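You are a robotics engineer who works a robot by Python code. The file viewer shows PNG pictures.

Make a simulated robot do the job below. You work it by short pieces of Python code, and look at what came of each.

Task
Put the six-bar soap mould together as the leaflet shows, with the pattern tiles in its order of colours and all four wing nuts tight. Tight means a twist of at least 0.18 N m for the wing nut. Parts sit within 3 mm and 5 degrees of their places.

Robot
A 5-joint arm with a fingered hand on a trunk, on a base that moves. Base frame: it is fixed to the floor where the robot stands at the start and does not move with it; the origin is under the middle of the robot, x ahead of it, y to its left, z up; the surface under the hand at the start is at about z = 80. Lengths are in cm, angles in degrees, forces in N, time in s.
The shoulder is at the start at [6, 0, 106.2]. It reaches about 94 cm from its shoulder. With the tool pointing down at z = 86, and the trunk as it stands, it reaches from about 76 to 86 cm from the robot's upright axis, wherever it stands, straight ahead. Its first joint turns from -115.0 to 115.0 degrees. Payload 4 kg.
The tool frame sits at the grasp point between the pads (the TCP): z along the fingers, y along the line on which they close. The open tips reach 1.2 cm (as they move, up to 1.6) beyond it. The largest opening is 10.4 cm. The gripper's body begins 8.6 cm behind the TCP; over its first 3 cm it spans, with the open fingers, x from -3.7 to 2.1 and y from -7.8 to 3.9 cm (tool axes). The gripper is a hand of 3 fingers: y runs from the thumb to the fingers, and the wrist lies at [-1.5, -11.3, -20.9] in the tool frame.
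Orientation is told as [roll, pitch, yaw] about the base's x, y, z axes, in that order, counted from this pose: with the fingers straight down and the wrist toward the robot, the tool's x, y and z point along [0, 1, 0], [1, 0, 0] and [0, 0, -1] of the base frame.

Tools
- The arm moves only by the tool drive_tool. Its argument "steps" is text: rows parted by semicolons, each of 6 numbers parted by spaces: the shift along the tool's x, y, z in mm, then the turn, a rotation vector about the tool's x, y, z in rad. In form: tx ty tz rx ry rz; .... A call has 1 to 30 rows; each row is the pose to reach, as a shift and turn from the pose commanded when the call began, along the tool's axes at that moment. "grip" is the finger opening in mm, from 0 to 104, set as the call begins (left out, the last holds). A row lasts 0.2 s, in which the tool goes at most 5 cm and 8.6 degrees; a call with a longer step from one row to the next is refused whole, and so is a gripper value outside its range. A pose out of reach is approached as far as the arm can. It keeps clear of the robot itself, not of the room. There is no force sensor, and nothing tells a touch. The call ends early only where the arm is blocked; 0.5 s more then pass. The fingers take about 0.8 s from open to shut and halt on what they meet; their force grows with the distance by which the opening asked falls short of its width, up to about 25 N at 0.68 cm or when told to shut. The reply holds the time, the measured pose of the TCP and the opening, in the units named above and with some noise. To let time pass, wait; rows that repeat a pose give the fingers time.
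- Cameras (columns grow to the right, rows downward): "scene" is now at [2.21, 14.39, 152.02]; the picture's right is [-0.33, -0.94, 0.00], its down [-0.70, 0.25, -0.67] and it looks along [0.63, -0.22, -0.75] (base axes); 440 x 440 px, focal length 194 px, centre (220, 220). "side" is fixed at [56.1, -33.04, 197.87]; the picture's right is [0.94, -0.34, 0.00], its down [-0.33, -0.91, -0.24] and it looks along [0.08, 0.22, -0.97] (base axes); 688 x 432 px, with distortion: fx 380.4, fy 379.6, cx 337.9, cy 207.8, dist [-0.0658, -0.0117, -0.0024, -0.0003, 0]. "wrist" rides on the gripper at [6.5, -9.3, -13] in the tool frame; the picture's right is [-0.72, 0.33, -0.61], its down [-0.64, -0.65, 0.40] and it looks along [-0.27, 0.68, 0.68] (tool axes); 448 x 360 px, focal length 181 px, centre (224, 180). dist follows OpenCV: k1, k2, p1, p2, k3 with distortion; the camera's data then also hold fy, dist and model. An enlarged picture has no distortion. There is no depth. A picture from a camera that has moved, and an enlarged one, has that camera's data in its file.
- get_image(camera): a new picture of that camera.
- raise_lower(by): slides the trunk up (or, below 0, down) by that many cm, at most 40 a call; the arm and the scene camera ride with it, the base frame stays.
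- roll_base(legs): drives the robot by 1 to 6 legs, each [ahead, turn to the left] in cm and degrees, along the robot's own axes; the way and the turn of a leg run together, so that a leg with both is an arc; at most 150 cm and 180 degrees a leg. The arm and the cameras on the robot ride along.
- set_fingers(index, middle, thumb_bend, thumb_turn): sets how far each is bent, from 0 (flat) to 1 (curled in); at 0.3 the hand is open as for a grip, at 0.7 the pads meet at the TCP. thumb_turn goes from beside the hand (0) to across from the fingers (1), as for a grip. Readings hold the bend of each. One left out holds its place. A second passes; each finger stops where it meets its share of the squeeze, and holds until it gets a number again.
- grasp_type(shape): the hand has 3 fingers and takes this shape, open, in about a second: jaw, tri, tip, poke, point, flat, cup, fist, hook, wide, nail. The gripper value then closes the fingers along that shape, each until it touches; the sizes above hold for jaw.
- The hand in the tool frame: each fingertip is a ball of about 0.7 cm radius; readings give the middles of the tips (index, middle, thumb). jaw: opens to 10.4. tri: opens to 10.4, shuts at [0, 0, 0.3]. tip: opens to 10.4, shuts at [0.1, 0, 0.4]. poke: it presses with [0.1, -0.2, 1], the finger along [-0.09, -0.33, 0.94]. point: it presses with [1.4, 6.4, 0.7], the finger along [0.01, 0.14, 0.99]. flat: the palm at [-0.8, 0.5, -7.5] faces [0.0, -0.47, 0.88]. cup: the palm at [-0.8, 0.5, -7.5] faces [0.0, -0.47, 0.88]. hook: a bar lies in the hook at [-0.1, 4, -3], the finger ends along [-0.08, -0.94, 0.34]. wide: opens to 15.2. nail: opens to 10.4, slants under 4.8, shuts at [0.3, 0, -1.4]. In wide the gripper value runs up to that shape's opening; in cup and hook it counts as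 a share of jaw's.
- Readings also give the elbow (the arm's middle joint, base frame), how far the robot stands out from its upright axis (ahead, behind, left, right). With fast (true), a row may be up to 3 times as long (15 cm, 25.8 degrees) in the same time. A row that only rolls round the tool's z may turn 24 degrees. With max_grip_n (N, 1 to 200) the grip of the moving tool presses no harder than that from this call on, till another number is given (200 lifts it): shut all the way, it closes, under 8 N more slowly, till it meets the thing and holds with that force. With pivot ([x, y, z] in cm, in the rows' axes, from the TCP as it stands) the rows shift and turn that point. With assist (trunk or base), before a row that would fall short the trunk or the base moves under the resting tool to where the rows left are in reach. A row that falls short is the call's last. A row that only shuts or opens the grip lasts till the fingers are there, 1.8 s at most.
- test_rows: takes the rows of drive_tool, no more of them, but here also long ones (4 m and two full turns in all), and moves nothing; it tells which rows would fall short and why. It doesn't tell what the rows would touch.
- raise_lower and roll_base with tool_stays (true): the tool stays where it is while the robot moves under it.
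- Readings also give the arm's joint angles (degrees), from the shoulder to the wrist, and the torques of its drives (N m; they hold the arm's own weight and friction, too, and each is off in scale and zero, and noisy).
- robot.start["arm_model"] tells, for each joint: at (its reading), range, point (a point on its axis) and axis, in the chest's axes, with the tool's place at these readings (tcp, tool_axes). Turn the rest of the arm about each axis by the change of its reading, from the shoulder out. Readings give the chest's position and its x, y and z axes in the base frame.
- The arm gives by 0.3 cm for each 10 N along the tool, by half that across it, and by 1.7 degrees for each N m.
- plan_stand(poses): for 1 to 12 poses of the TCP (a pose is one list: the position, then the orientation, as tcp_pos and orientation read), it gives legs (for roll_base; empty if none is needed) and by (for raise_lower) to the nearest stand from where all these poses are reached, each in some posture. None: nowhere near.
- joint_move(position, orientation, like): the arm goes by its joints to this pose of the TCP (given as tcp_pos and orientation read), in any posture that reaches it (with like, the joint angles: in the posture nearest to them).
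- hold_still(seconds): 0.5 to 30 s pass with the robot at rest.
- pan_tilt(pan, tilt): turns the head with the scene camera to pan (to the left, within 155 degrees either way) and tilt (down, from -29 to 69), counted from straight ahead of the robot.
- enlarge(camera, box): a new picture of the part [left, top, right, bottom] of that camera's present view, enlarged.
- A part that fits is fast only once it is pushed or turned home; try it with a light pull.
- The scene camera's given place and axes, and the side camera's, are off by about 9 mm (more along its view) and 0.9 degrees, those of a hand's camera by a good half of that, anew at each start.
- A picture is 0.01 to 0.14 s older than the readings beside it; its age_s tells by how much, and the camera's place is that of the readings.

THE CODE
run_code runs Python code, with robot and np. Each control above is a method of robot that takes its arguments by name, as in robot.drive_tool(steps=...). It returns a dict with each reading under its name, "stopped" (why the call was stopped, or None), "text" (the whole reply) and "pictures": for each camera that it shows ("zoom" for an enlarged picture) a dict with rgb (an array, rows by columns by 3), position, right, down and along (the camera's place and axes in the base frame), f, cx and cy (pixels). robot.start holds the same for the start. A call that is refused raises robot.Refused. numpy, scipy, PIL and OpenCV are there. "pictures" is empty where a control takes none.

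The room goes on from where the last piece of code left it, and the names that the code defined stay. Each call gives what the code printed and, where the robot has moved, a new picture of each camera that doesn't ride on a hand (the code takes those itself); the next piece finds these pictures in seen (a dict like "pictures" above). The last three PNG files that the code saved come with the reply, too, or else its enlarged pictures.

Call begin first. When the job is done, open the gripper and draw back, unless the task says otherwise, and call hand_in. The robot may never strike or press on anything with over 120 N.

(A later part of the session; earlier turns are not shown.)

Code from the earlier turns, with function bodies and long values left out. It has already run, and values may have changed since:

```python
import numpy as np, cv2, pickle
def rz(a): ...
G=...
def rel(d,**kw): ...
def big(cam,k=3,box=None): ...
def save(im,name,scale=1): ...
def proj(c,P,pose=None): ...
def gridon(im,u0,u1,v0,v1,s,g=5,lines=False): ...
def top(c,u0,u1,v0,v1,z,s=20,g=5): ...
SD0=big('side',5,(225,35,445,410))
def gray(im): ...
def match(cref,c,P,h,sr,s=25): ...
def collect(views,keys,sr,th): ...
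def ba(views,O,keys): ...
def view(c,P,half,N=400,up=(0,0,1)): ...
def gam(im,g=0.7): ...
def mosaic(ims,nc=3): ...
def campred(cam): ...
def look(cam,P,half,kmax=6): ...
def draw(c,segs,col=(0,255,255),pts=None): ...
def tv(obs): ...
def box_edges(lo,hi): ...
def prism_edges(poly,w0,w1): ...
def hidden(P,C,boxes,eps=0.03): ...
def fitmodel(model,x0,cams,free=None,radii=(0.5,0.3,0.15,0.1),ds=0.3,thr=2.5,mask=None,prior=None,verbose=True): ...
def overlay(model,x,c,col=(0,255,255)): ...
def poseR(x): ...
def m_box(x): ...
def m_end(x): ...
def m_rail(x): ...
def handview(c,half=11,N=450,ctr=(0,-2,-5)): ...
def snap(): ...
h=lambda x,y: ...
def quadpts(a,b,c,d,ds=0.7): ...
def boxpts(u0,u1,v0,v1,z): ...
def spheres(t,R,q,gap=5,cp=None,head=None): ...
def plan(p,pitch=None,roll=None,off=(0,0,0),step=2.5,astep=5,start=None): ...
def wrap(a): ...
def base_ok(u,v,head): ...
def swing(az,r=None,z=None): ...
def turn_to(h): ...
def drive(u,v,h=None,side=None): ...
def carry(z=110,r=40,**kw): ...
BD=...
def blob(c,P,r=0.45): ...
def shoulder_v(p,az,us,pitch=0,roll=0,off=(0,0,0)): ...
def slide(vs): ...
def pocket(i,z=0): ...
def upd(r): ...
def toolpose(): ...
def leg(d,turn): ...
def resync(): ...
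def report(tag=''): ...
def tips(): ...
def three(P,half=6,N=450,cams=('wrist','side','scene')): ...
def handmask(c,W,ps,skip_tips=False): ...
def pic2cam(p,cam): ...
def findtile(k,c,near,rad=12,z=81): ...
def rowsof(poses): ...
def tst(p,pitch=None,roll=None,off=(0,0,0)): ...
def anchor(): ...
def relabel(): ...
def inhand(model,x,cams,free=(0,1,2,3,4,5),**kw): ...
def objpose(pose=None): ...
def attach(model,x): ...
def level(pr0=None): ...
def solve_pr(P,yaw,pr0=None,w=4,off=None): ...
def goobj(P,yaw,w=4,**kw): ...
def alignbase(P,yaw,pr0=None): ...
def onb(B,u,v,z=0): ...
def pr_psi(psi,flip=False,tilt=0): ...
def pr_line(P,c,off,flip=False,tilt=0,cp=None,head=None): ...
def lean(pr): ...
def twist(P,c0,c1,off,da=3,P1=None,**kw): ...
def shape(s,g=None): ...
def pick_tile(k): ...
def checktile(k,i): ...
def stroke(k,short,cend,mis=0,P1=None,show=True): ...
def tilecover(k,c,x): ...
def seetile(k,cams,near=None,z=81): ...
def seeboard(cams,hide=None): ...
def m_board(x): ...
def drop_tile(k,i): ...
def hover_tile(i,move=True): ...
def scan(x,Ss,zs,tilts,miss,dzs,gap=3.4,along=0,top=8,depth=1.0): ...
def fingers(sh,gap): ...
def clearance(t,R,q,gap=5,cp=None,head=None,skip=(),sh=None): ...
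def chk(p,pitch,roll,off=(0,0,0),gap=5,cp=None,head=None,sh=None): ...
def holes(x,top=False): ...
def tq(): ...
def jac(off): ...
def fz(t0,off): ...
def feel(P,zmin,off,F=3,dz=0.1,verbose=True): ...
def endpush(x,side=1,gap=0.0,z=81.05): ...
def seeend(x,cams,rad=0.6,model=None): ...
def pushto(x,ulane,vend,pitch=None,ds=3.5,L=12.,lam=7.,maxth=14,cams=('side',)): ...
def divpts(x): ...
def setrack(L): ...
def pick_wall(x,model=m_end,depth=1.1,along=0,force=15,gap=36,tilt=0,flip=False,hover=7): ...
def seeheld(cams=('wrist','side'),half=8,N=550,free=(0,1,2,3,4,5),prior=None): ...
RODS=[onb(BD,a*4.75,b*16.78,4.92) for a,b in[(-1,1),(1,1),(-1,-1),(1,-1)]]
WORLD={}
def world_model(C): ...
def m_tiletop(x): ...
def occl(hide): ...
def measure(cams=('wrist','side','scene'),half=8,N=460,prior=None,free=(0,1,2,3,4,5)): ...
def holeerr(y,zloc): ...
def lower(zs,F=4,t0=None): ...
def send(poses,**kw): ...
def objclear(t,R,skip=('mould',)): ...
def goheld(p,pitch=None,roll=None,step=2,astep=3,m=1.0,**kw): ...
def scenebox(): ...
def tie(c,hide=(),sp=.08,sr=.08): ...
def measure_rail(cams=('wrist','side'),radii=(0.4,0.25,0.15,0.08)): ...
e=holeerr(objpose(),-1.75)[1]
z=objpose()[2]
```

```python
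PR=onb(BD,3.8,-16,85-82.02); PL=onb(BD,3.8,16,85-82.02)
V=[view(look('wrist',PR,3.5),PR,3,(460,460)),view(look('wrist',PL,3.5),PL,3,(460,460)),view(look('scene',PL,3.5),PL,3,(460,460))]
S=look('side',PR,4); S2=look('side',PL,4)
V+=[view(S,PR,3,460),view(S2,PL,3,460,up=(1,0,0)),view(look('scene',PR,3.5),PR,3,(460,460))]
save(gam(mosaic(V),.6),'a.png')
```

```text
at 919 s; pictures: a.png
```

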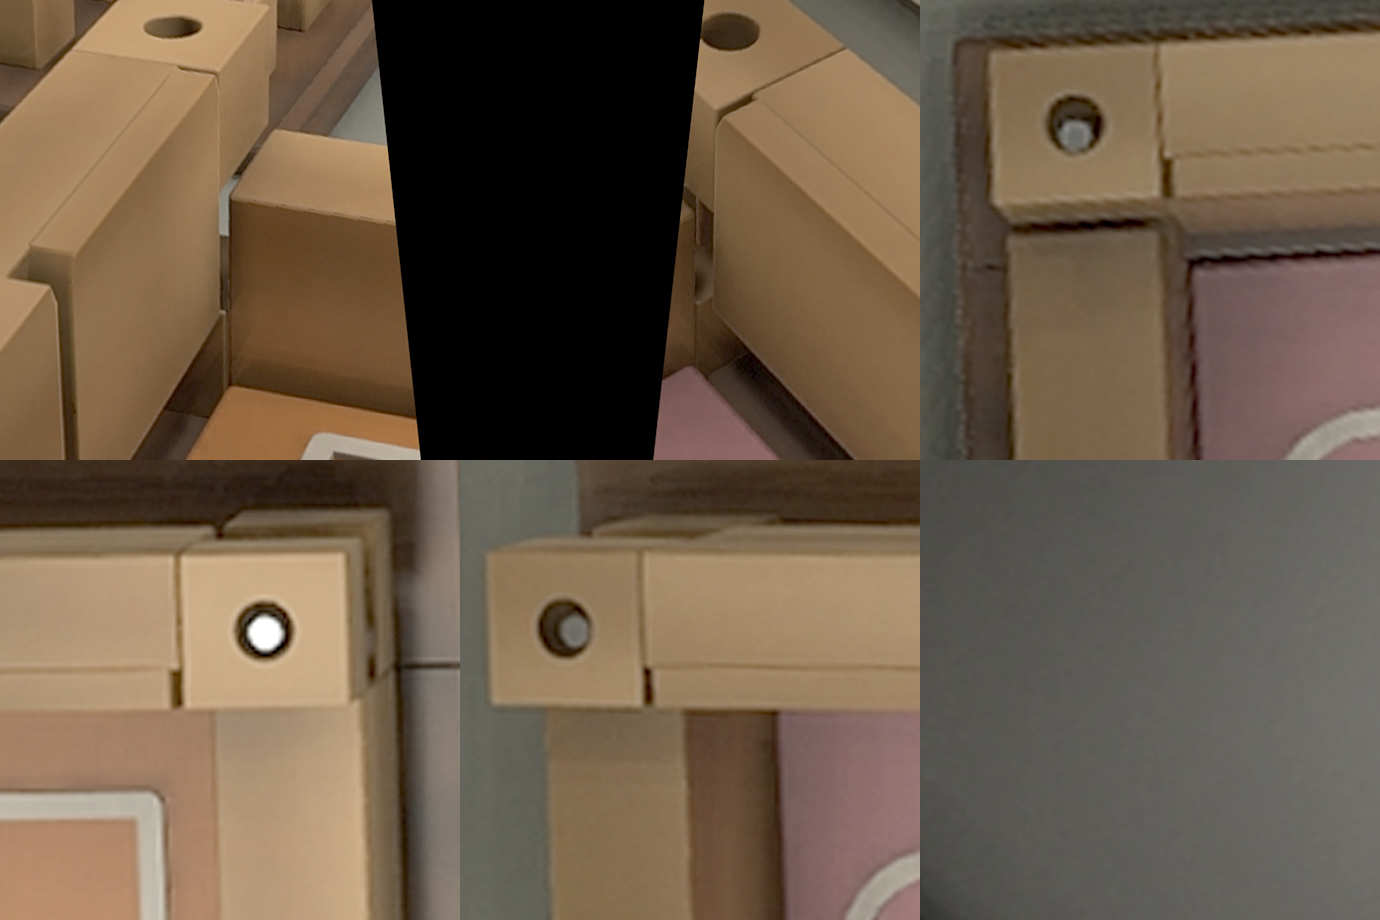

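```python
y=objpose(); y[8]=3.6; y[10]=1.8; attach(m_rail,y)
t0=tq(); P=G.cmd[0].copy()
for k in range(3):
    rel([0,0,-.1],quiet=True); print(round(fz(t0,G.obj[0]),1),np.round(toolpose()[0]-G.cmd[0],2))
cm=G.cmd; save(measure_rail(),'a.png'); G.cmd=cm
```

```text
1.6 [-0.03 -0.05  0.09]
3.3 [-0.05  0.02  0.19]
6.0 [-0.01 -0.03  0.25]
 tie wrist [0.   0.05 0.05 0.01]
fit [51.23 17.65 87.47  1.92 -0.41  0.12  2.   35.6   3.6   2.1   1.8 ] n 779 med 0.011
[[ 0.08 -0.07 -1.18]
 [ 0.1  -0.07 -1.25]]
at 920 s; pictures: scene, side, a.png
```

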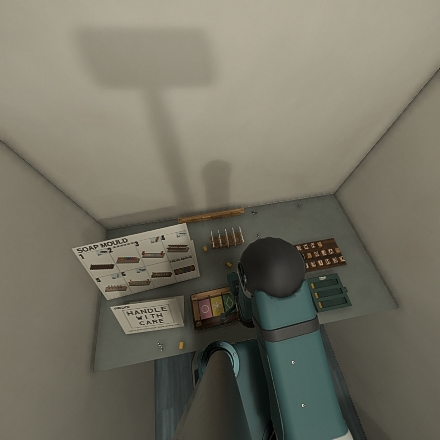

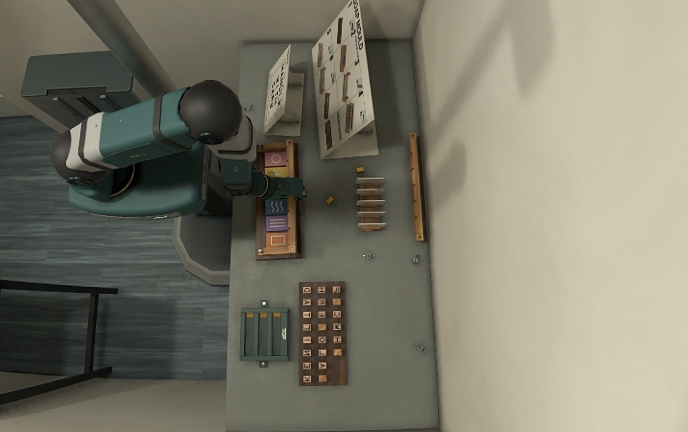

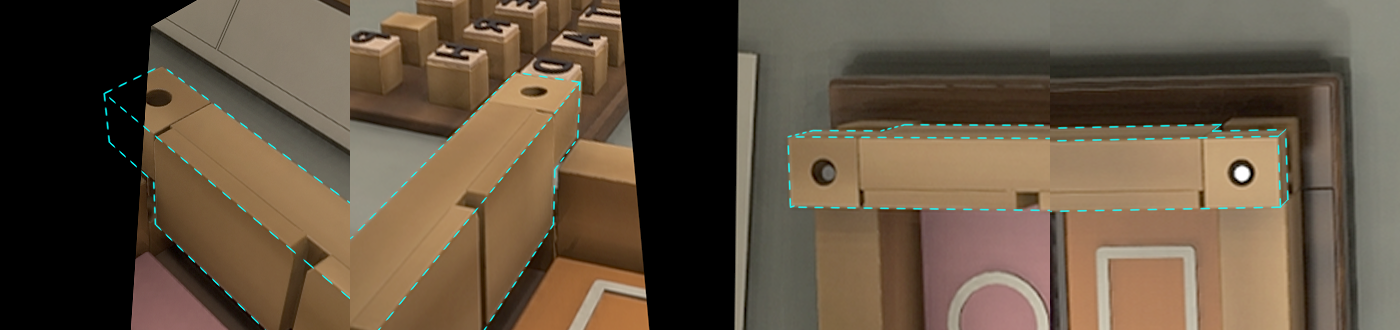

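```python
rel([0,0,.55],quiet=True); relabel()
def orthoB(c,ctr,yaw,z,hu,hv,s):
    H,W=int(2*hu*s),int(2*hv*s); vv,uu=np.meshgrid(hv-(np.arange(W)+.5)/s,hu-(np.arange(H)+.5)/s)
    P=np.c_[uu.ravel(),vv.ravel(),np.zeros(uu.size)]@rz(yaw).T+[ctr[0],ctr[1],z]; m=proj(c,P).reshape(H,W,2).astype(np.float32)
    im=gam(cv2.remap(c['rgb'],m[...,0],m[...,1],cv2.INTER_CUBIC),.6).copy()
    for a in (-1,0,1):
        for b in (-1,0,1): cv2.drawMarker(im,(int(round((hv-b)*s-.5)),int(round((hu-a)*s-.5))),(0,255,255),cv2.MARKER_CROSS,14,1)
    return im
S=G.C[1]; Sw=look('scene',PL,3.5)
ims=[orthoB(S,RODS[0],BD[3],83.82,1.7,1.7,100),orthoB(S,RODS[2],BD[3],83.82,1.7,1.7,100),orthoB(S,RODS[1],BD[3],85.62,1.7,1.7,100),orthoB(S,RODS[3],BD[3],83.82,1.7,1.7,100)]
ims+=[orthoB(SD0,[83.89,-13.13+16.78],0,83.55,1.7,1.7,100),orthoB(SD0,[83.89,-13.13-16.78],0,83.55,1.7,1.7,100),orthoB(SD0,[83.89,-13.13-16.78],0,79.97,1.7,1.7,100),orthoB(SD0,[84.42,26.24],4.66,81.77,1.7,1.7,100)]
save(mosaic(ims,4),'a.png')
```

```text
at 921 s; pictures: scene, side, a.png
```

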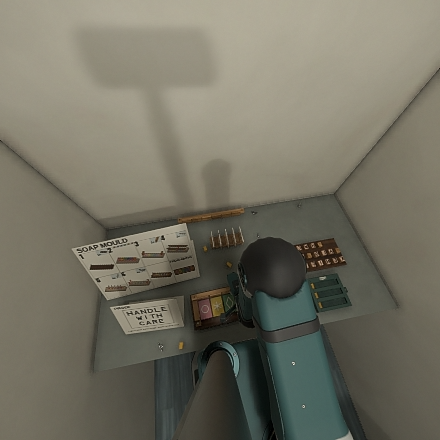

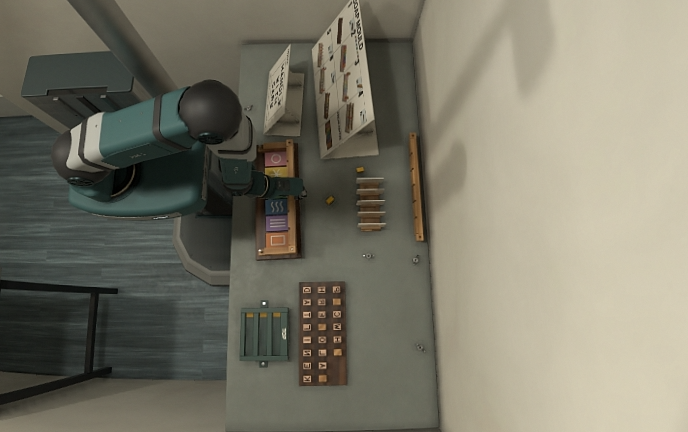

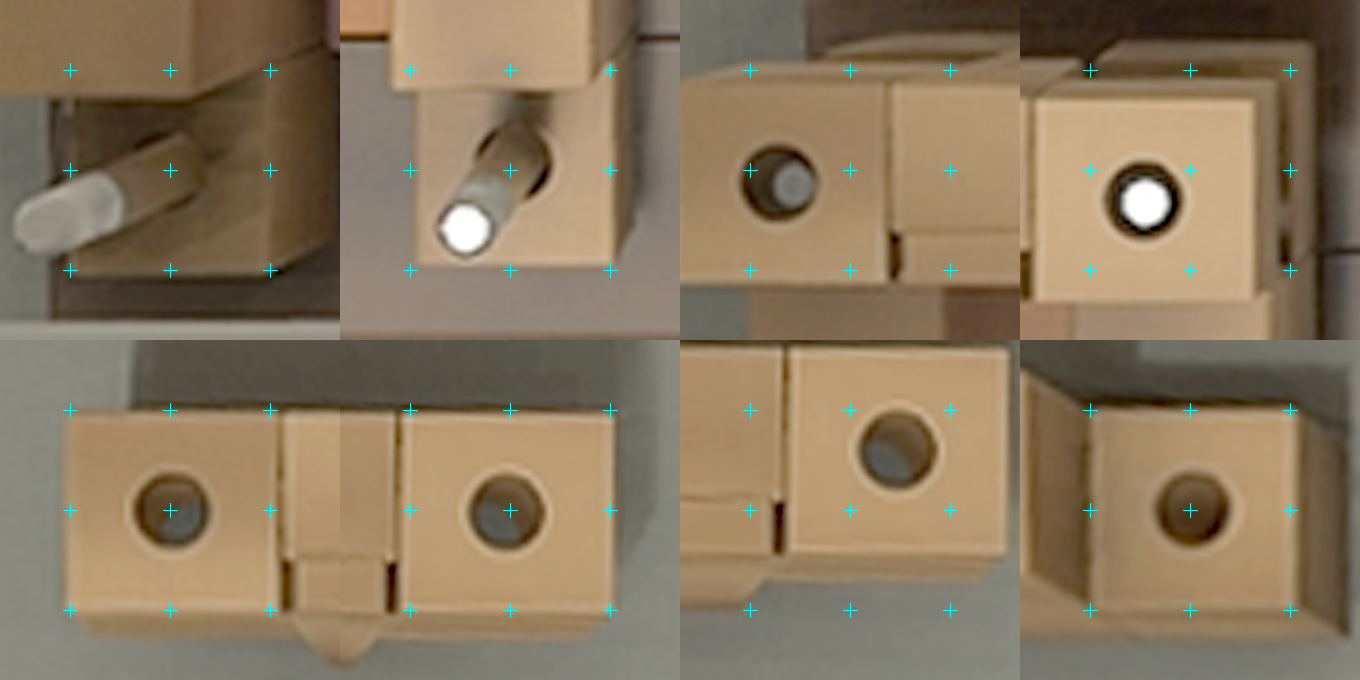

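```python
measure_rail(); e=holeerr(objpose(),-1.8).mean(0); rel([-e[0]-.02,-e[1],0],quiet=True); measure_rail()
z=objpose()[2]
ok=lower(np.arange(z-.12,86.7,-0.12),F=3.5)
save(measure_rail(),'a.png')
```

```text
tie wrist [ 0.02 -0.01 -0.06 -0.08]
fit [51.24 17.62 87.52  1.92 -0.16 -0.06  2.   35.6   3.6   2.1   1.8 ] n 781 med 0.011
[[ 0.08 -0.1  -1.19]
 [ 0.1  -0.1  -1.15]]
 tie wrist [-0.    0.04 -0.06 -0.06]
fit [51.15 17.67 87.58  1.64 -0.25 -0.27  2.   35.6   3.6   2.1   1.8 ] n 785 med 0.010
[[ 0.08 -0.05 -1.19]
 [-0.07 -0.05 -1.03]]
87.46:0.6/-0.07 87.34:0.6/0.06 87.22:0.5/-0.05 87.10:0.6/0.01 86.98:0.1/-0.03 86.86:0.9/0.03 86.74:1.3/-0.02
 tie wrist [ 0.04 -0.01  0.01  0.02]
fit [51.13 17.71 86.8   1.8   0.67 -2.38  2.   35.6   3.6   2.1   1.8 ] n 782 med 0.012
[[-0.02 -0.09 -2.58]
 [-0.06 -0.07 -1.19]]
at 925 s; pictures: scene, side, a.png
```

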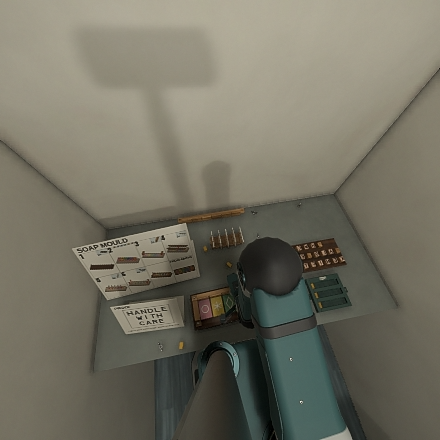

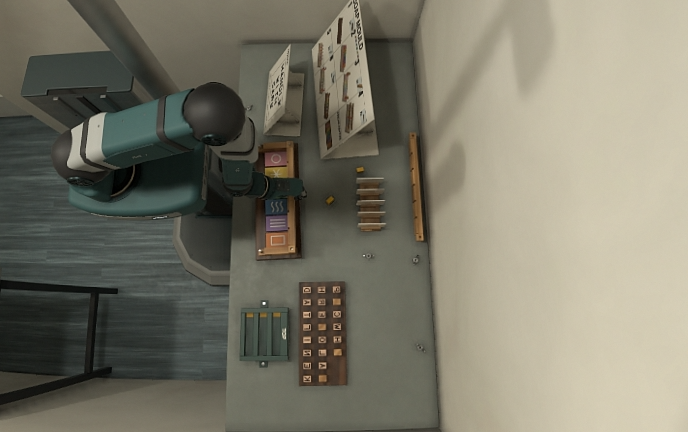

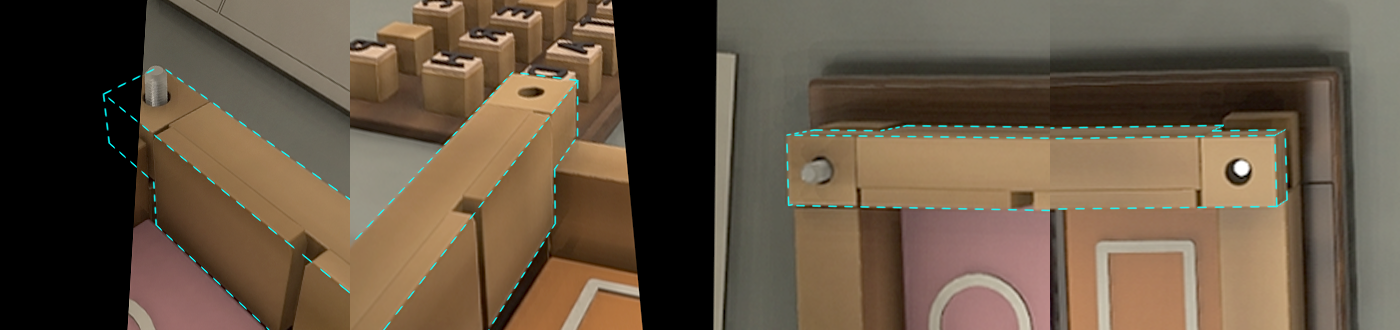

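```python
rel([0,0,.4],quiet=True); rel([0.03,.08,0],quiet=True); measure_rail()
z=objpose()[2]
ok=lower(np.arange(z-.1,86.7,-0.12),F=3.5)
save(measure_rail(),'a.png')
```

```text
tie wrist [ 0.07  0.04  0.01 -0.09]
fit [51.13 17.75 87.02  1.73  0.86 -3.07  2.   35.6   3.6   2.1   1.8 ] n 781 med 0.012
[[-0.02 -0.08 -2.56]
 [-0.08 -0.04 -0.76]]
86.92:-0.0/0.18 86.80:0.4/0.11
 tie wrist [ 0.    0.02 -0.02 -0.04]
fit [51.18 17.73 86.88  1.93  0.82 -2.63  2.   35.6   3.6   2.1   1.8 ] n 779 med 0.010
[[-0.01 -0.09 -2.58]
 [ 0.03 -0.05 -1.04]]
at 927 s; pictures: scene, side, a.png
```

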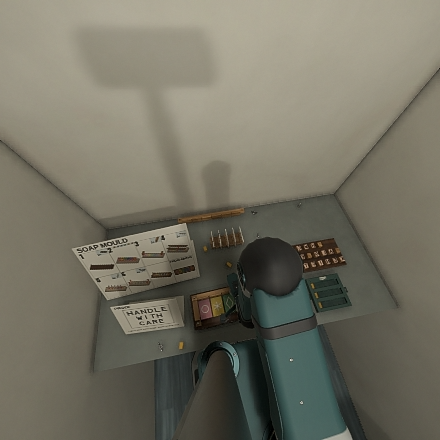

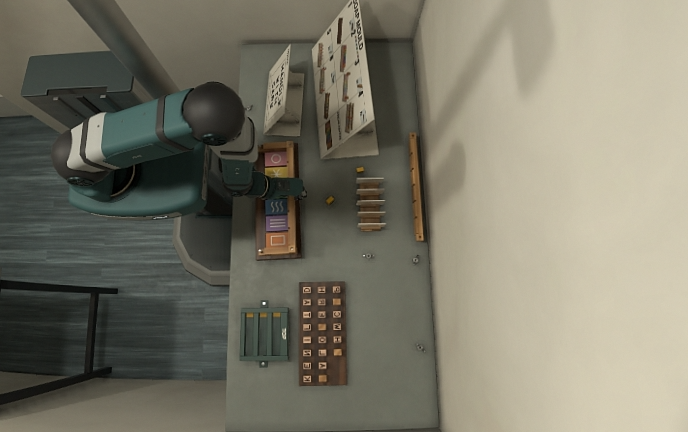

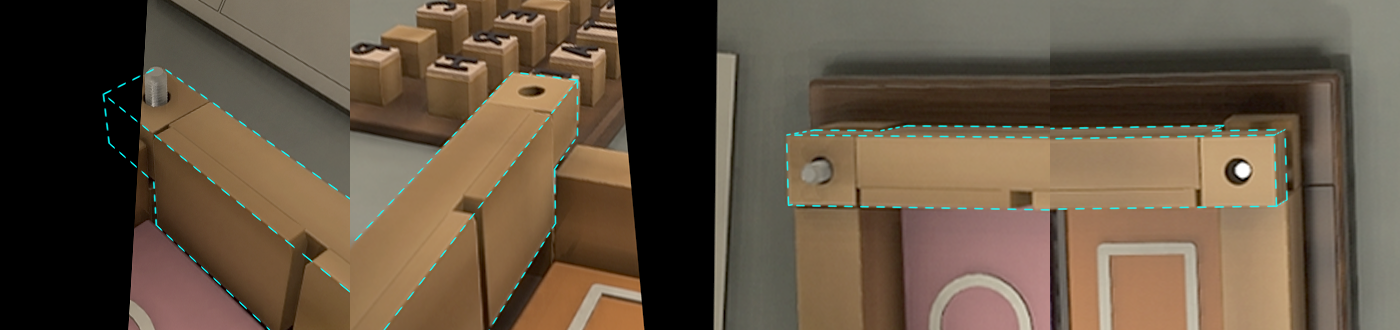

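```python
rel([0,.04,0],quiet=True); z=objpose()[2]
ok=lower(np.arange(z-.1,86.4,-0.1),F=3.5)
save(measure_rail(),'a.png')
```

```text
86.83:0.5/0.02 86.73:0.0/0.08 86.63:0.3/0.02 86.53:1.7/0.09 86.43:4.0/0.10 STOP
 tie wrist [-0.02  0.02  0.02 -0.04]
fit [51.13 17.78 86.63  1.73  0.04 -2.99  2.   35.6   3.6   2.1   1.8 ] n 783 med 0.013
[[ 0.03 -0.05 -2.93]
 [-0.07 -0.01 -1.19]]
at 930 s; pictures: scene, side, a.png
```

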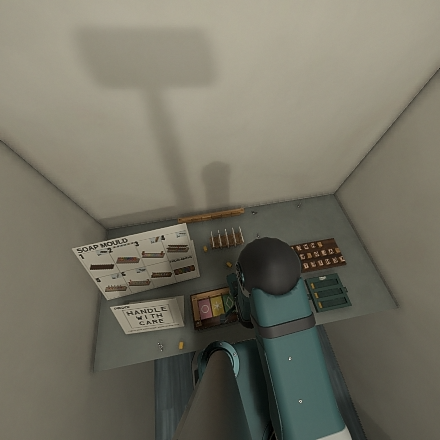

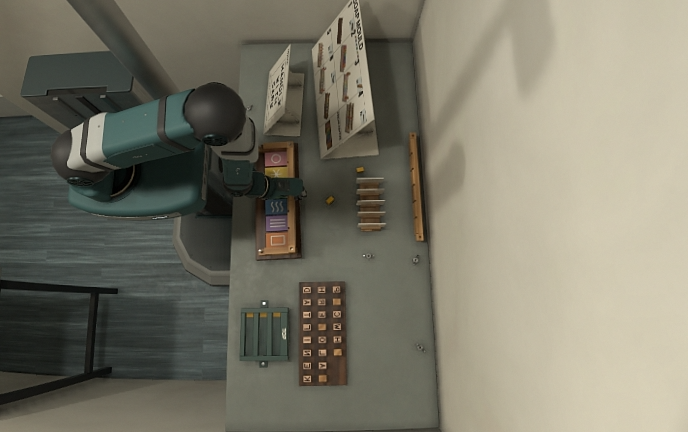

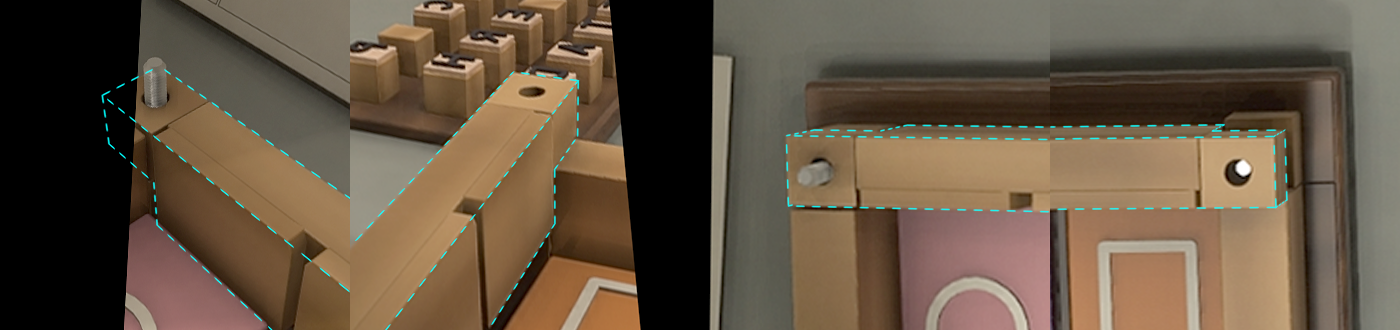

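```python
t0=tq(); rel([0,0,.02],quiet=True)
for k in range(4):
    rel([.03,0,-.01],quiet=True); f=fz(t0,G.obj[0]); print(k,round(f,1),np.round(toolpose()[0]-G.cmd[0],2))
    if f<-2.2: break
cm=G.cmd; save(measure_rail(),'a.png'); G.cmd=cm
```

```text
0 0.1 [-0.01 -0.06  0.03]
1 -0.8 [-0.05  0.    0.04]
2 -0.7 [-0.07  0.    0.03]
3 -0.6 [-0.1   0.    0.04]
 tie wrist [-0.01  0.02 -0.   -0.02]
fit [51.15 17.77 86.63  1.72  0.04 -3.02  2.   35.6   3.6   2.1   1.8 ] n 780 med 0.012
[[ 0.05 -0.06 -2.94]
 [-0.05 -0.01 -1.17]]
at 932 s; pictures: scene, side, a.png
```

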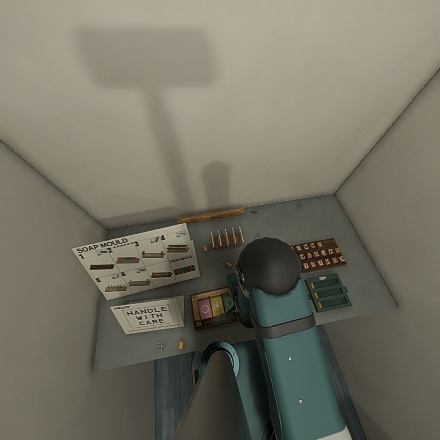

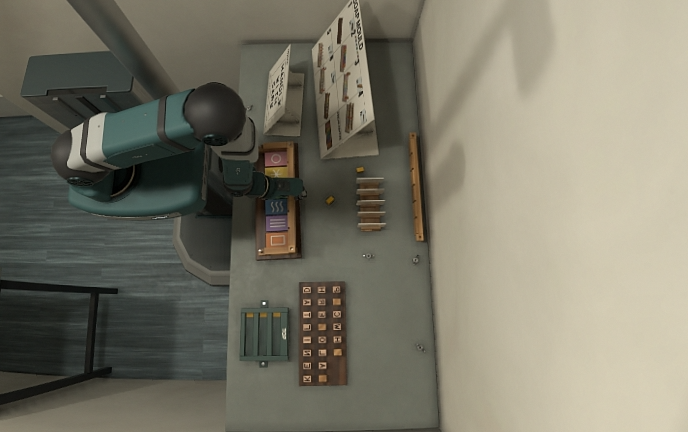

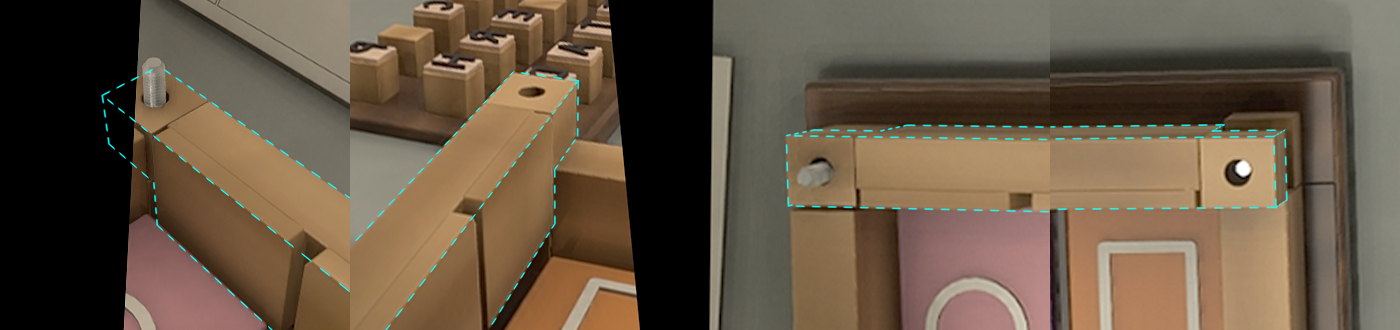

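```python
def seat_end(idx,tgt=(0.02,0.0),tries=4):
    for k in range(tries):
        cm=G.cmd; measure_rail(radii=(.2,.12,.08)); G.cmd=cm
        e=(holeerr(objpose(),-1.8)@rz(BD[3]))[idx]; d=np.array(tgt)-e[:2]
        if abs(d[0])<.03 and abs(d[1])<.05: return True
        rel([d[0]*.5,d[1]*.5,0],quiet=True)
    return False
rel([-.05,0,.2],quiet=True); seat_end(1)
t0=tq()
for k in range(6):
    rel([0,0,-.08],quiet=True); f=fz(t0,G.obj[0]); print(k,round(f,1),np.round(toolpose()[0]-G.cmd[0],2))
    if f>3.5: break
cm=G.cmd; save(measure_rail(),'a.png'); G.cmd=cm
```

```text
tie wrist [-0.03  0.01  0.02  0.01]
fit [51.15 17.79 86.63  1.69 -0.08 -2.93  2.   35.6   3.6   2.1   1.8 ] n 783 med 0.011
[[ 0.06 -0.03 -2.92]
 [-0.05  0.01 -1.21]]
 tie wrist [-0.01 -0.03  0.03 -0.01]
fit [51.16 17.79 86.63  1.71 -0.07 -2.99  2.   35.6   3.6   2.1   1.8 ] n 777 med 0.011
[[ 0.06 -0.03 -2.94]
 [-0.04  0.01 -1.18]]
 tie wrist [-0.   -0.02  0.04 -0.02]
fit [51.16 17.79 86.63  1.71 -0.08 -2.99  2.   35.6   3.6   2.1   1.8 ] n 781 med 0.011
[[ 0.06 -0.03 -2.94]
 [-0.04  0.01 -1.19]]
 tie wrist [-0.   -0.01  0.04 -0.03]
fit [51.16 17.8  86.62  1.71 -0.07 -2.98  2.   35.6   3.6   2.1   1.8 ] n 779 med 0.010
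[[ 0.06 -0.03 -2.94]
 [-0.04  0.01 -1.19]]
0 0.1 [-0.1   0.03 -0.08]
1 3.0 [-0.12  0.01 -0.08]
2 5.4 [-0.11  0.    0.01]
 tie wrist [ 0.02  0.05  0.03 -0.03]
fit [51.23 17.79 86.6   1.96 -0.14 -2.93  2.   35.6   3.6   2.1   1.8 ] n 773 med 0.012
[[ 0.06 -0.04 -2.95]
 [ 0.1   0.01 -1.23]]
at 935 s; pictures: scene, side, a.png
```

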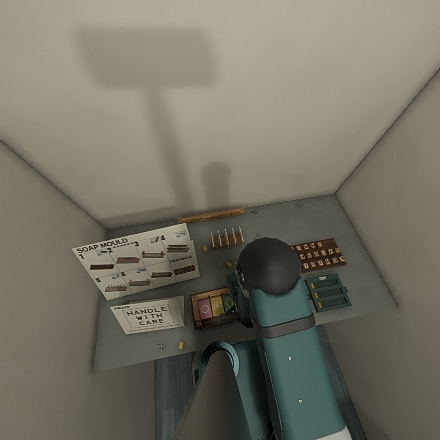

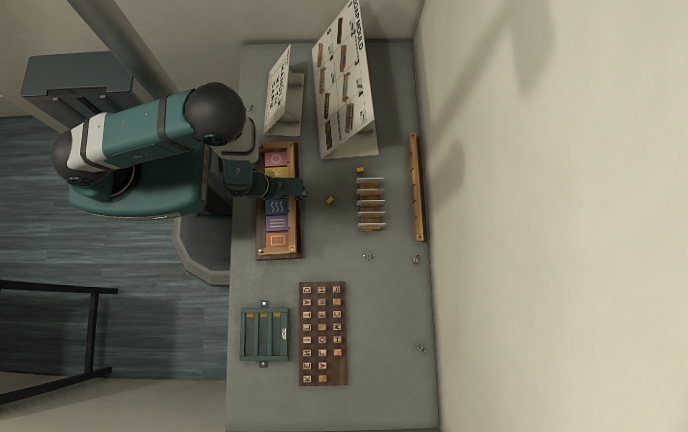

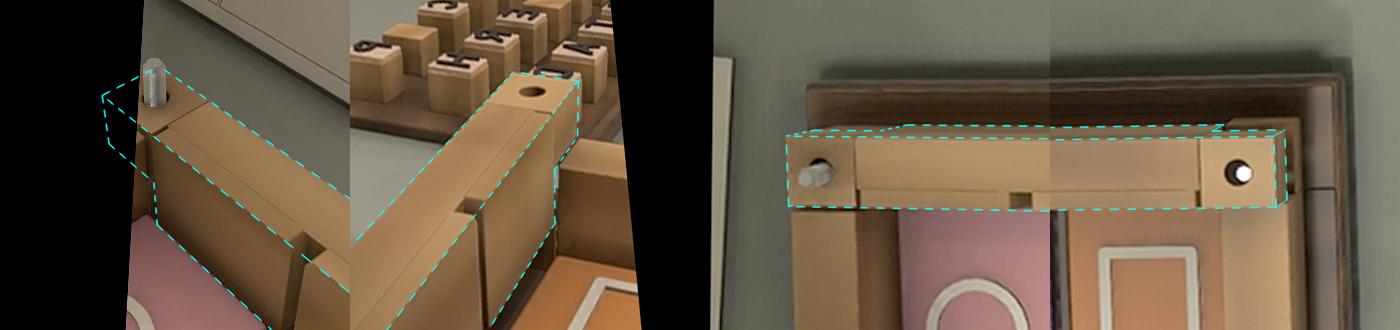

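```python
import inspect
import glob,re,os
fs=sorted(glob.glob('lib*.py'),key=lambda s:int(re.findall(r'\d+',s)[0]))
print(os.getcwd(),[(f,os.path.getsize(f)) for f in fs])
import ast
SRC={}
for f in fs:
    s=open(f).read()
    try:
        t=ast.parse(s)
    except Exception as e:
        print(f,e); continue
    for n in t.body:
        if isinstance(n,(ast.FunctionDef,ast.ClassDef)):
            SRC[n.name]=(f,ast.get_source_segment(s,n))
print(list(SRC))
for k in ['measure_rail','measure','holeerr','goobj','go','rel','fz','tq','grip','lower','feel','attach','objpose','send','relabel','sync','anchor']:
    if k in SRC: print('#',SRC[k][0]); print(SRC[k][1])
```

```text
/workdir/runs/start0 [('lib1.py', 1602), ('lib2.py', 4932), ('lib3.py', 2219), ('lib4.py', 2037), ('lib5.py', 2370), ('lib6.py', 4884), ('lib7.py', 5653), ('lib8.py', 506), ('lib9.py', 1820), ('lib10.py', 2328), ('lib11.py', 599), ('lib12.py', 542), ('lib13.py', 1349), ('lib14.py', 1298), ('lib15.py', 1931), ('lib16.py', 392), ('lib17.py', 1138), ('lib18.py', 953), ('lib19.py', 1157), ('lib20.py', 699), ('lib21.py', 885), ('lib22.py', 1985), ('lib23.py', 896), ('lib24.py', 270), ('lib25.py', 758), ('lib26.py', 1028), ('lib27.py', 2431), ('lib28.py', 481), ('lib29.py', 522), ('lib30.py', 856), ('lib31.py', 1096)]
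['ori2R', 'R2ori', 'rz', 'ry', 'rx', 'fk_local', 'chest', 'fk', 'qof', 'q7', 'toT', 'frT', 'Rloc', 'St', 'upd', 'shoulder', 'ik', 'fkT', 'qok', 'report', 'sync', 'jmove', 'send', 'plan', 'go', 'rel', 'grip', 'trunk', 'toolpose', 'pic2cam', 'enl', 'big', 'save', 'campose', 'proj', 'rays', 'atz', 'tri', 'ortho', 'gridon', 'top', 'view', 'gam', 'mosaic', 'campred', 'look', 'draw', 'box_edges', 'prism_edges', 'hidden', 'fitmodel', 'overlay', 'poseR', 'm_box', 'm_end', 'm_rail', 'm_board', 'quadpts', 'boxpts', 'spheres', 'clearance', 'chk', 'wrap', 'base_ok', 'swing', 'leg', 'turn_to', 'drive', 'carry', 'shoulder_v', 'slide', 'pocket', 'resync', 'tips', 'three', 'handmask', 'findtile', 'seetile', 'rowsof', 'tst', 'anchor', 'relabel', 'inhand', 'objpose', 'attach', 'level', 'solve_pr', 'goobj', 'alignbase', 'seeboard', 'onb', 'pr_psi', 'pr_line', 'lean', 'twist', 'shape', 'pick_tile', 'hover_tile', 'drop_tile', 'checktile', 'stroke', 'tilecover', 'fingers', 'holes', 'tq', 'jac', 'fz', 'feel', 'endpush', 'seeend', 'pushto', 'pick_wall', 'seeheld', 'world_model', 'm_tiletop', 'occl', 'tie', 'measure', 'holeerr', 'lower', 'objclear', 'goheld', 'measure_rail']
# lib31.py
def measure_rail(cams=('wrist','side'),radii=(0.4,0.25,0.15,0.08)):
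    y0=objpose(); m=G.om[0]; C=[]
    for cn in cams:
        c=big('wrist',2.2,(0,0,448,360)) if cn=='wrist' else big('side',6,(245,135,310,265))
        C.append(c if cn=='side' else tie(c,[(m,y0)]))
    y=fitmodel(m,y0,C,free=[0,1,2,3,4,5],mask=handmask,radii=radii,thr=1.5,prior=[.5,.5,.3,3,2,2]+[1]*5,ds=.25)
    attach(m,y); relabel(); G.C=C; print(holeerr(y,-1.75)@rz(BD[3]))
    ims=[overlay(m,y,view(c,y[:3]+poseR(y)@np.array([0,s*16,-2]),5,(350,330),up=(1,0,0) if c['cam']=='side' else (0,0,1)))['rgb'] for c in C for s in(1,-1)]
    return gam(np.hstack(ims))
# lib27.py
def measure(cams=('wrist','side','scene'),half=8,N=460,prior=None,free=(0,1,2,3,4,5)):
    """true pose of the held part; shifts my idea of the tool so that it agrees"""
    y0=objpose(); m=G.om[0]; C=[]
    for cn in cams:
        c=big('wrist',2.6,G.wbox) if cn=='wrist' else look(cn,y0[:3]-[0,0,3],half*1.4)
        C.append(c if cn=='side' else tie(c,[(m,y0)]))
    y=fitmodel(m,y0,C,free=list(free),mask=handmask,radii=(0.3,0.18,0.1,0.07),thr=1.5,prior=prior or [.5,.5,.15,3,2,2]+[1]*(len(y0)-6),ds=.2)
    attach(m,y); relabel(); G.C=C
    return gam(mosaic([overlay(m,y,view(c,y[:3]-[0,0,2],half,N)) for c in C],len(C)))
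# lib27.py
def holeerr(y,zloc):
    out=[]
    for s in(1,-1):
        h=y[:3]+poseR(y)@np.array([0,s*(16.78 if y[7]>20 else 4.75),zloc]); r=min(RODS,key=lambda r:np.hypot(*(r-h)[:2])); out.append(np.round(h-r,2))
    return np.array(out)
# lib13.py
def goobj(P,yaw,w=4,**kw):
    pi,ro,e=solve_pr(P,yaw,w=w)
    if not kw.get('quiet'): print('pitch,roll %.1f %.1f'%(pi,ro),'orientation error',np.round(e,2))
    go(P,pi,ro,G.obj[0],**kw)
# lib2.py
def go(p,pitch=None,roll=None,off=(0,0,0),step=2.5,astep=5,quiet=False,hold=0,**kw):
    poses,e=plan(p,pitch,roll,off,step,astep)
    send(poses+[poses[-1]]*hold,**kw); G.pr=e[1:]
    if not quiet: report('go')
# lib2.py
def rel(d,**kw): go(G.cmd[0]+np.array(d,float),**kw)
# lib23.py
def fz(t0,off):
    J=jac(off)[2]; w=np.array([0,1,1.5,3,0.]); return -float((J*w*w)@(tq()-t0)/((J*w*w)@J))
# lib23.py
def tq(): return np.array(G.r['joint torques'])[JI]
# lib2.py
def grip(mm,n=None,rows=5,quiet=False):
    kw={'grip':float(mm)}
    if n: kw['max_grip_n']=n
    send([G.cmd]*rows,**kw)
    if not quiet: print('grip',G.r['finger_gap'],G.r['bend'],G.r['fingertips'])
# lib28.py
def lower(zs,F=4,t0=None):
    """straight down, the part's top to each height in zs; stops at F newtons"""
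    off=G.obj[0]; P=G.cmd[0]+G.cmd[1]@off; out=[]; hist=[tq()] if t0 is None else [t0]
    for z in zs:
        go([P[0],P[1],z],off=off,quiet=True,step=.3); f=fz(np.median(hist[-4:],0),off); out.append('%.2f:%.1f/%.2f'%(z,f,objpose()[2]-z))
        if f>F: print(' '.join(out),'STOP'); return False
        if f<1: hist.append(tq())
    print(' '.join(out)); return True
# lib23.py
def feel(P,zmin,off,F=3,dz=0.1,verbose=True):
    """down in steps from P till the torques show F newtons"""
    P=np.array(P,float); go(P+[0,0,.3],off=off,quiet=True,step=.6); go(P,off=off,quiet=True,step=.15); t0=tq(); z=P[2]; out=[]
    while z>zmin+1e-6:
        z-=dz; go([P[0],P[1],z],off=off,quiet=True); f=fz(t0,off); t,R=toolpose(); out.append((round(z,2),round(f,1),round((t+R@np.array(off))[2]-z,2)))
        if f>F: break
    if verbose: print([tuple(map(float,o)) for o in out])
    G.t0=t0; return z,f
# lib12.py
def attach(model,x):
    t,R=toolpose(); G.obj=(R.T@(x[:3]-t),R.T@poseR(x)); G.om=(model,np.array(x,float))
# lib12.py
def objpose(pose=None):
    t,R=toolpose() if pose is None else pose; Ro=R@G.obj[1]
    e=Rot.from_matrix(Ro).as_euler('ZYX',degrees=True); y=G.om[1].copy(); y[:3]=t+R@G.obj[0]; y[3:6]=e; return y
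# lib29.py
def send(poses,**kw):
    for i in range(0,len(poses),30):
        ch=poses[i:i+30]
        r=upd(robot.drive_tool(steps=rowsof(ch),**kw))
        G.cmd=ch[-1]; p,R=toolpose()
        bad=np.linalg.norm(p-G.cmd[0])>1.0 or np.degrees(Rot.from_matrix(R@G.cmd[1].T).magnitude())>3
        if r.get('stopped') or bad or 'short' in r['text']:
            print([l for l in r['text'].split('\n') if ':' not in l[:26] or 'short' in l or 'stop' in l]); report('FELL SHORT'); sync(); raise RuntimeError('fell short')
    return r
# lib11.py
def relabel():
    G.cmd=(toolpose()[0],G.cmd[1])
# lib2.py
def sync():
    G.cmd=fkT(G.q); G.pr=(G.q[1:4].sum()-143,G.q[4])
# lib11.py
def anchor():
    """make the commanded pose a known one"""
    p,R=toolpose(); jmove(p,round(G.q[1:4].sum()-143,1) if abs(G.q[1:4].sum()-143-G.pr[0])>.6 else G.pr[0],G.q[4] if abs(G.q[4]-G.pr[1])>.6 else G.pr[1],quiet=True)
at 935 s; pictures: none, as the robot has not moved
```

```python
y=objpose(); print(np.round(y,2)); print(holeerr(y,-1.8)@rz(BD[3])); report('now'); print(np.round(G.cmd[0],2), G.r['finger_gap'],G.r['bend'], tips())
cs=look('side',[51,17.5,84],24); cw=big('wrist',2.2,(0,0,448,360)); cc=look('scene',[51,17.5,84],24)
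save('a.png',gam(np.hstack([view(cs,[50,17.5,84],22,(700,700))['rgb'],view(cc,[50,17.5,84],22,(700,700))['rgb']])))
save('b.png',gam(cw['rgb']))
```

```text
[51.23 17.79 86.6   1.96 -0.14 -2.93  2.   35.6   3.6   2.1   1.8 ]
[[ 0.06 -0.04 -3.  ]
 [ 0.1   0.01 -1.28]]
now tcp [52.49 17.95 86.03] q [-92.8  60.7 133.6 -54.8  -1.5] az 2.6 gap 0.6 err [-0.11  0.    0.01] rot [ 0.1 -0.1  0.1] tq [ -0.1 -12.   -0.6  -0.2   0. ]
[52.6  17.95 86.02] 0.6 [0.71, 0.71, 0.59, 1.0] [[52.9  18.47 85.62]
 [52.79 16.87 85.69]
 [50.37 17.79 85.66]]
Traceback (most recent call last):
  File "code111", line 3, in <module>
    save('a.png',gam(np.hstack([view(cs,[50,17.5,84],22,(700,700))['rgb'],view(cc,[50,17.5,84],22,(700,700))['rgb']])))
    ~~~~^^^^^^^^^^^^^^^^^^^^^^^^^^^^^^^^^^^^^^^^^^^^^^^^^^^^^^^^^^^^^^^^^^^^^^^^^^^^^^^^^^^^^^^^^^^^^^^^^^^^^^^^^^^^^^^
AttributeError: 'str' object has no attribute '__array_interface__'
at 935 s; pictures: 1572_zoom.png, 1573_zoom.png, 1575_zoom.png
```

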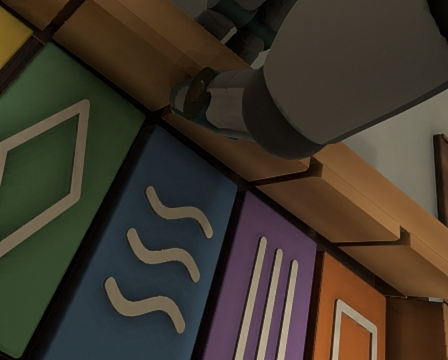

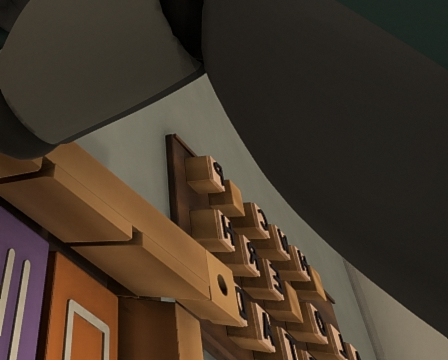

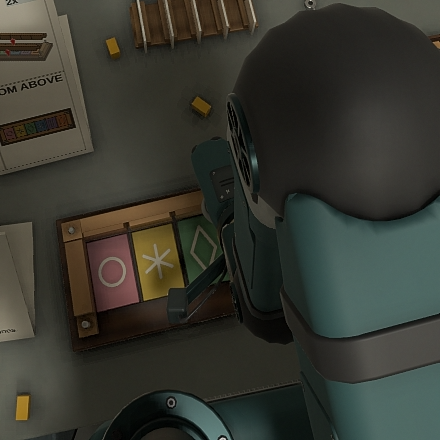

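```python
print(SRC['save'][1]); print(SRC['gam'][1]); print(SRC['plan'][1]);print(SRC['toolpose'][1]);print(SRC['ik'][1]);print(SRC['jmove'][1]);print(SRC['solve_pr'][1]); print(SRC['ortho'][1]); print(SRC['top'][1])
save(gam(np.hstack([view(cs,[50,17.5,84],22,(700,700))['rgb'],view(cc,[50,17.5,84],22,(700,700))['rgb']])),'a.png')
save(gam(cw['rgb']),'b.png')
```

```text
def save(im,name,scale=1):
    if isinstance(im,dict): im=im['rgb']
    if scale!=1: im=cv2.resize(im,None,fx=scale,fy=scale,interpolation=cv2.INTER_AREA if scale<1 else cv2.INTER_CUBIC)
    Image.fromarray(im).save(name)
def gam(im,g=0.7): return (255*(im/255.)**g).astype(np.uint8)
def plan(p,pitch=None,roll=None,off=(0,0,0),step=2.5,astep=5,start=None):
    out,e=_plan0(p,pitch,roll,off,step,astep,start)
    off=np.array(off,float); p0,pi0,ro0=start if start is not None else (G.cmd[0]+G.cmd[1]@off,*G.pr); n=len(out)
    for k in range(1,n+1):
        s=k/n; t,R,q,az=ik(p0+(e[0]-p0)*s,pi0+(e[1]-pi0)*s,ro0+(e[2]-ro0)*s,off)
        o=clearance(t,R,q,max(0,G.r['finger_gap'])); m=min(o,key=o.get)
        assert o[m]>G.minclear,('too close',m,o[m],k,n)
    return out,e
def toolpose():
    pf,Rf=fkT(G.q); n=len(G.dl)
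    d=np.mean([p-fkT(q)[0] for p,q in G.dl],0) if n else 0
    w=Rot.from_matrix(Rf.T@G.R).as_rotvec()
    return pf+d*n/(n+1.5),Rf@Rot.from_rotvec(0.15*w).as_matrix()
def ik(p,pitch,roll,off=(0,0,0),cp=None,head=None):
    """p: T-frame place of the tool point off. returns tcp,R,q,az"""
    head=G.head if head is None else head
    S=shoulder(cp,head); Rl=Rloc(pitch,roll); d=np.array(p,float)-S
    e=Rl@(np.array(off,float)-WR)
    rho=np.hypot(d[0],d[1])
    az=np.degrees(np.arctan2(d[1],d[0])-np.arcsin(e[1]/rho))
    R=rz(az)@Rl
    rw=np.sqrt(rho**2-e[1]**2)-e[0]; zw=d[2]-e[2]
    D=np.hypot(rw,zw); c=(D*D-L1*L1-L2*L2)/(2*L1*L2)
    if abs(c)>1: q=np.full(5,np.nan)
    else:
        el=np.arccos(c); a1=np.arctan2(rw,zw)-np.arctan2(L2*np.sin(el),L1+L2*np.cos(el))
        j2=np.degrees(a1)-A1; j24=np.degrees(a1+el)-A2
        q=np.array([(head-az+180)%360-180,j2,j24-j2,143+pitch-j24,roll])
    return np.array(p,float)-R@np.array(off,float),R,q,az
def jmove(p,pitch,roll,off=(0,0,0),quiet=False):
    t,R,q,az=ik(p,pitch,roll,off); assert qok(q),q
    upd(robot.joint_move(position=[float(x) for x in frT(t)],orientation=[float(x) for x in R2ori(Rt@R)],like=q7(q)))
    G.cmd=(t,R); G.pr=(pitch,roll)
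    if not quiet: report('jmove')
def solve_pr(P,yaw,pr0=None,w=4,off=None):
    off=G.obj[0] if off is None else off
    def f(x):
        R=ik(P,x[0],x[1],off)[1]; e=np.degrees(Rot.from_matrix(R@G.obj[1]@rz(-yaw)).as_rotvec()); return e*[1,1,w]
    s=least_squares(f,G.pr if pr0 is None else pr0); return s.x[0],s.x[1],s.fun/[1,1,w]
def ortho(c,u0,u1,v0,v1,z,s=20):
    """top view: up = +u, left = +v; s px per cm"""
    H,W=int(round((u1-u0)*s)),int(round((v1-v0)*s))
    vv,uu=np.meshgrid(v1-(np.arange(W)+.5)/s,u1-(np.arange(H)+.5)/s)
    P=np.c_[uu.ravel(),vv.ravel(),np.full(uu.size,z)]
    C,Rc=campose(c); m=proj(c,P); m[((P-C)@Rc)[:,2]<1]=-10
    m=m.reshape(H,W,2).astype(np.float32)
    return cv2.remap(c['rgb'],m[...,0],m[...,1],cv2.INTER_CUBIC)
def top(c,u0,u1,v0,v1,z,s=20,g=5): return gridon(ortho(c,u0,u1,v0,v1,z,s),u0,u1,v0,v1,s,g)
at 935 s; pictures: a.png, b.png
```

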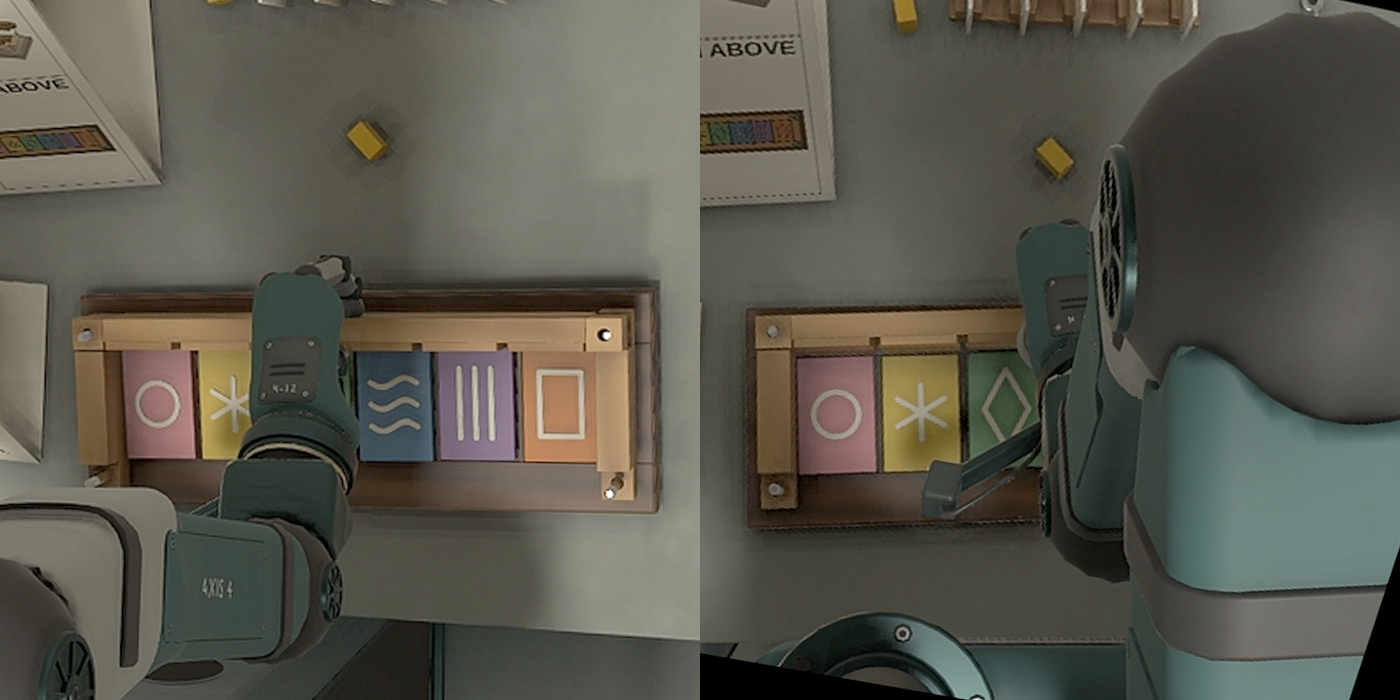

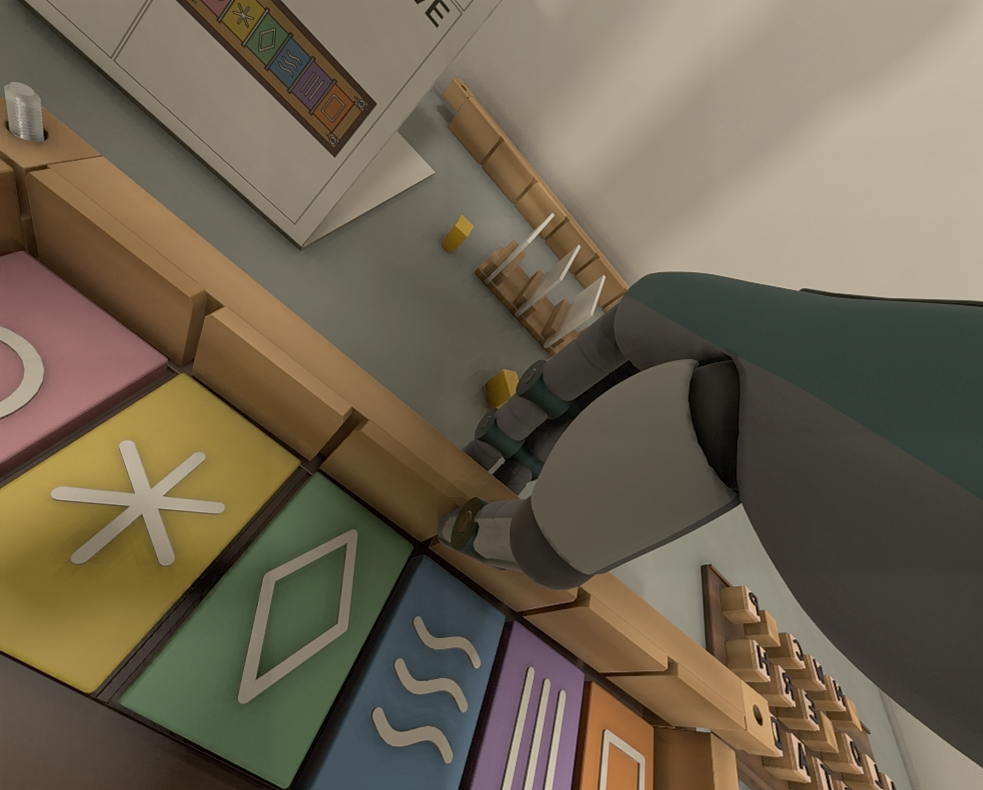

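```python
Pc=onb(BD,3.75,-15.75,1.8); print(Pc)
w=look('wrist',Pc,3.0); s=look('side',onb(BD,4.75,-16.75,4),4)
Pl=onb(BD,3.75,15.75,1.8); w2=look('wrist',Pl,3.0)
save(gam(np.hstack([view(w,Pc,3,600)['rgb'],view(s,onb(BD,4.75,-16.75,4),3,600,up=(1,0,0))['rgb'],view(w2,Pl+[0,0,1],3,600)['rgb']]),0.6),'a.png')
print({k:np.round(v[1],2) for k,v in WORLD.items()})
for k in('endL','endR'): print(k,np.round((WORLD[k][1][:3]-BD[:3])@rz(BD[3]),2))
```

```text
[50.67  1.94 83.82]
{'pink': array([45.92, 30.81, 82.82,  2.57,  0.  ,  0.  ,  7.27,  4.76,  0.8 ]), 'yellow': array([46.08, 25.54, 82.82,  1.95,  0.  ,  0.  ,  7.27,  4.76,  0.8 ]), 'green': array([46.34, 20.17, 82.82,  1.6 ,  0.  ,  0.  ,  7.27,  4.76,  0.8 ]), 'blue': array([46.49, 14.87, 82.82,  2.16,  0.  ,  0.  ,  7.27,  4.76,  0.8 ]), 'purple': array([46.78,  9.62, 82.82,  1.93,  0.  ,  0.  ,  7.27,  4.76,  0.8 ]), 'orange': array([46.91,  4.28, 82.82,  2.03,  0.  ,  0.  ,  7.27,  4.76,  0.8 ]), 'endR': array([ 47.02,   0.77,  85.52, -88.68,   0.  ,   0.  ,   2.  ,  11.6 ,   3.5 ,   2.09,   1.75]), 'endL': array([45.88, 34.32, 85.52, 91.9 ,  0.  ,  0.  ,  2.  , 11.6 ,  3.5 ,  2.09,  1.75])}
endL [ 0.02 16.77  3.5 ]
endR [  0.06 -16.8    3.5 ]
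at 935 s; pictures: a.png
```

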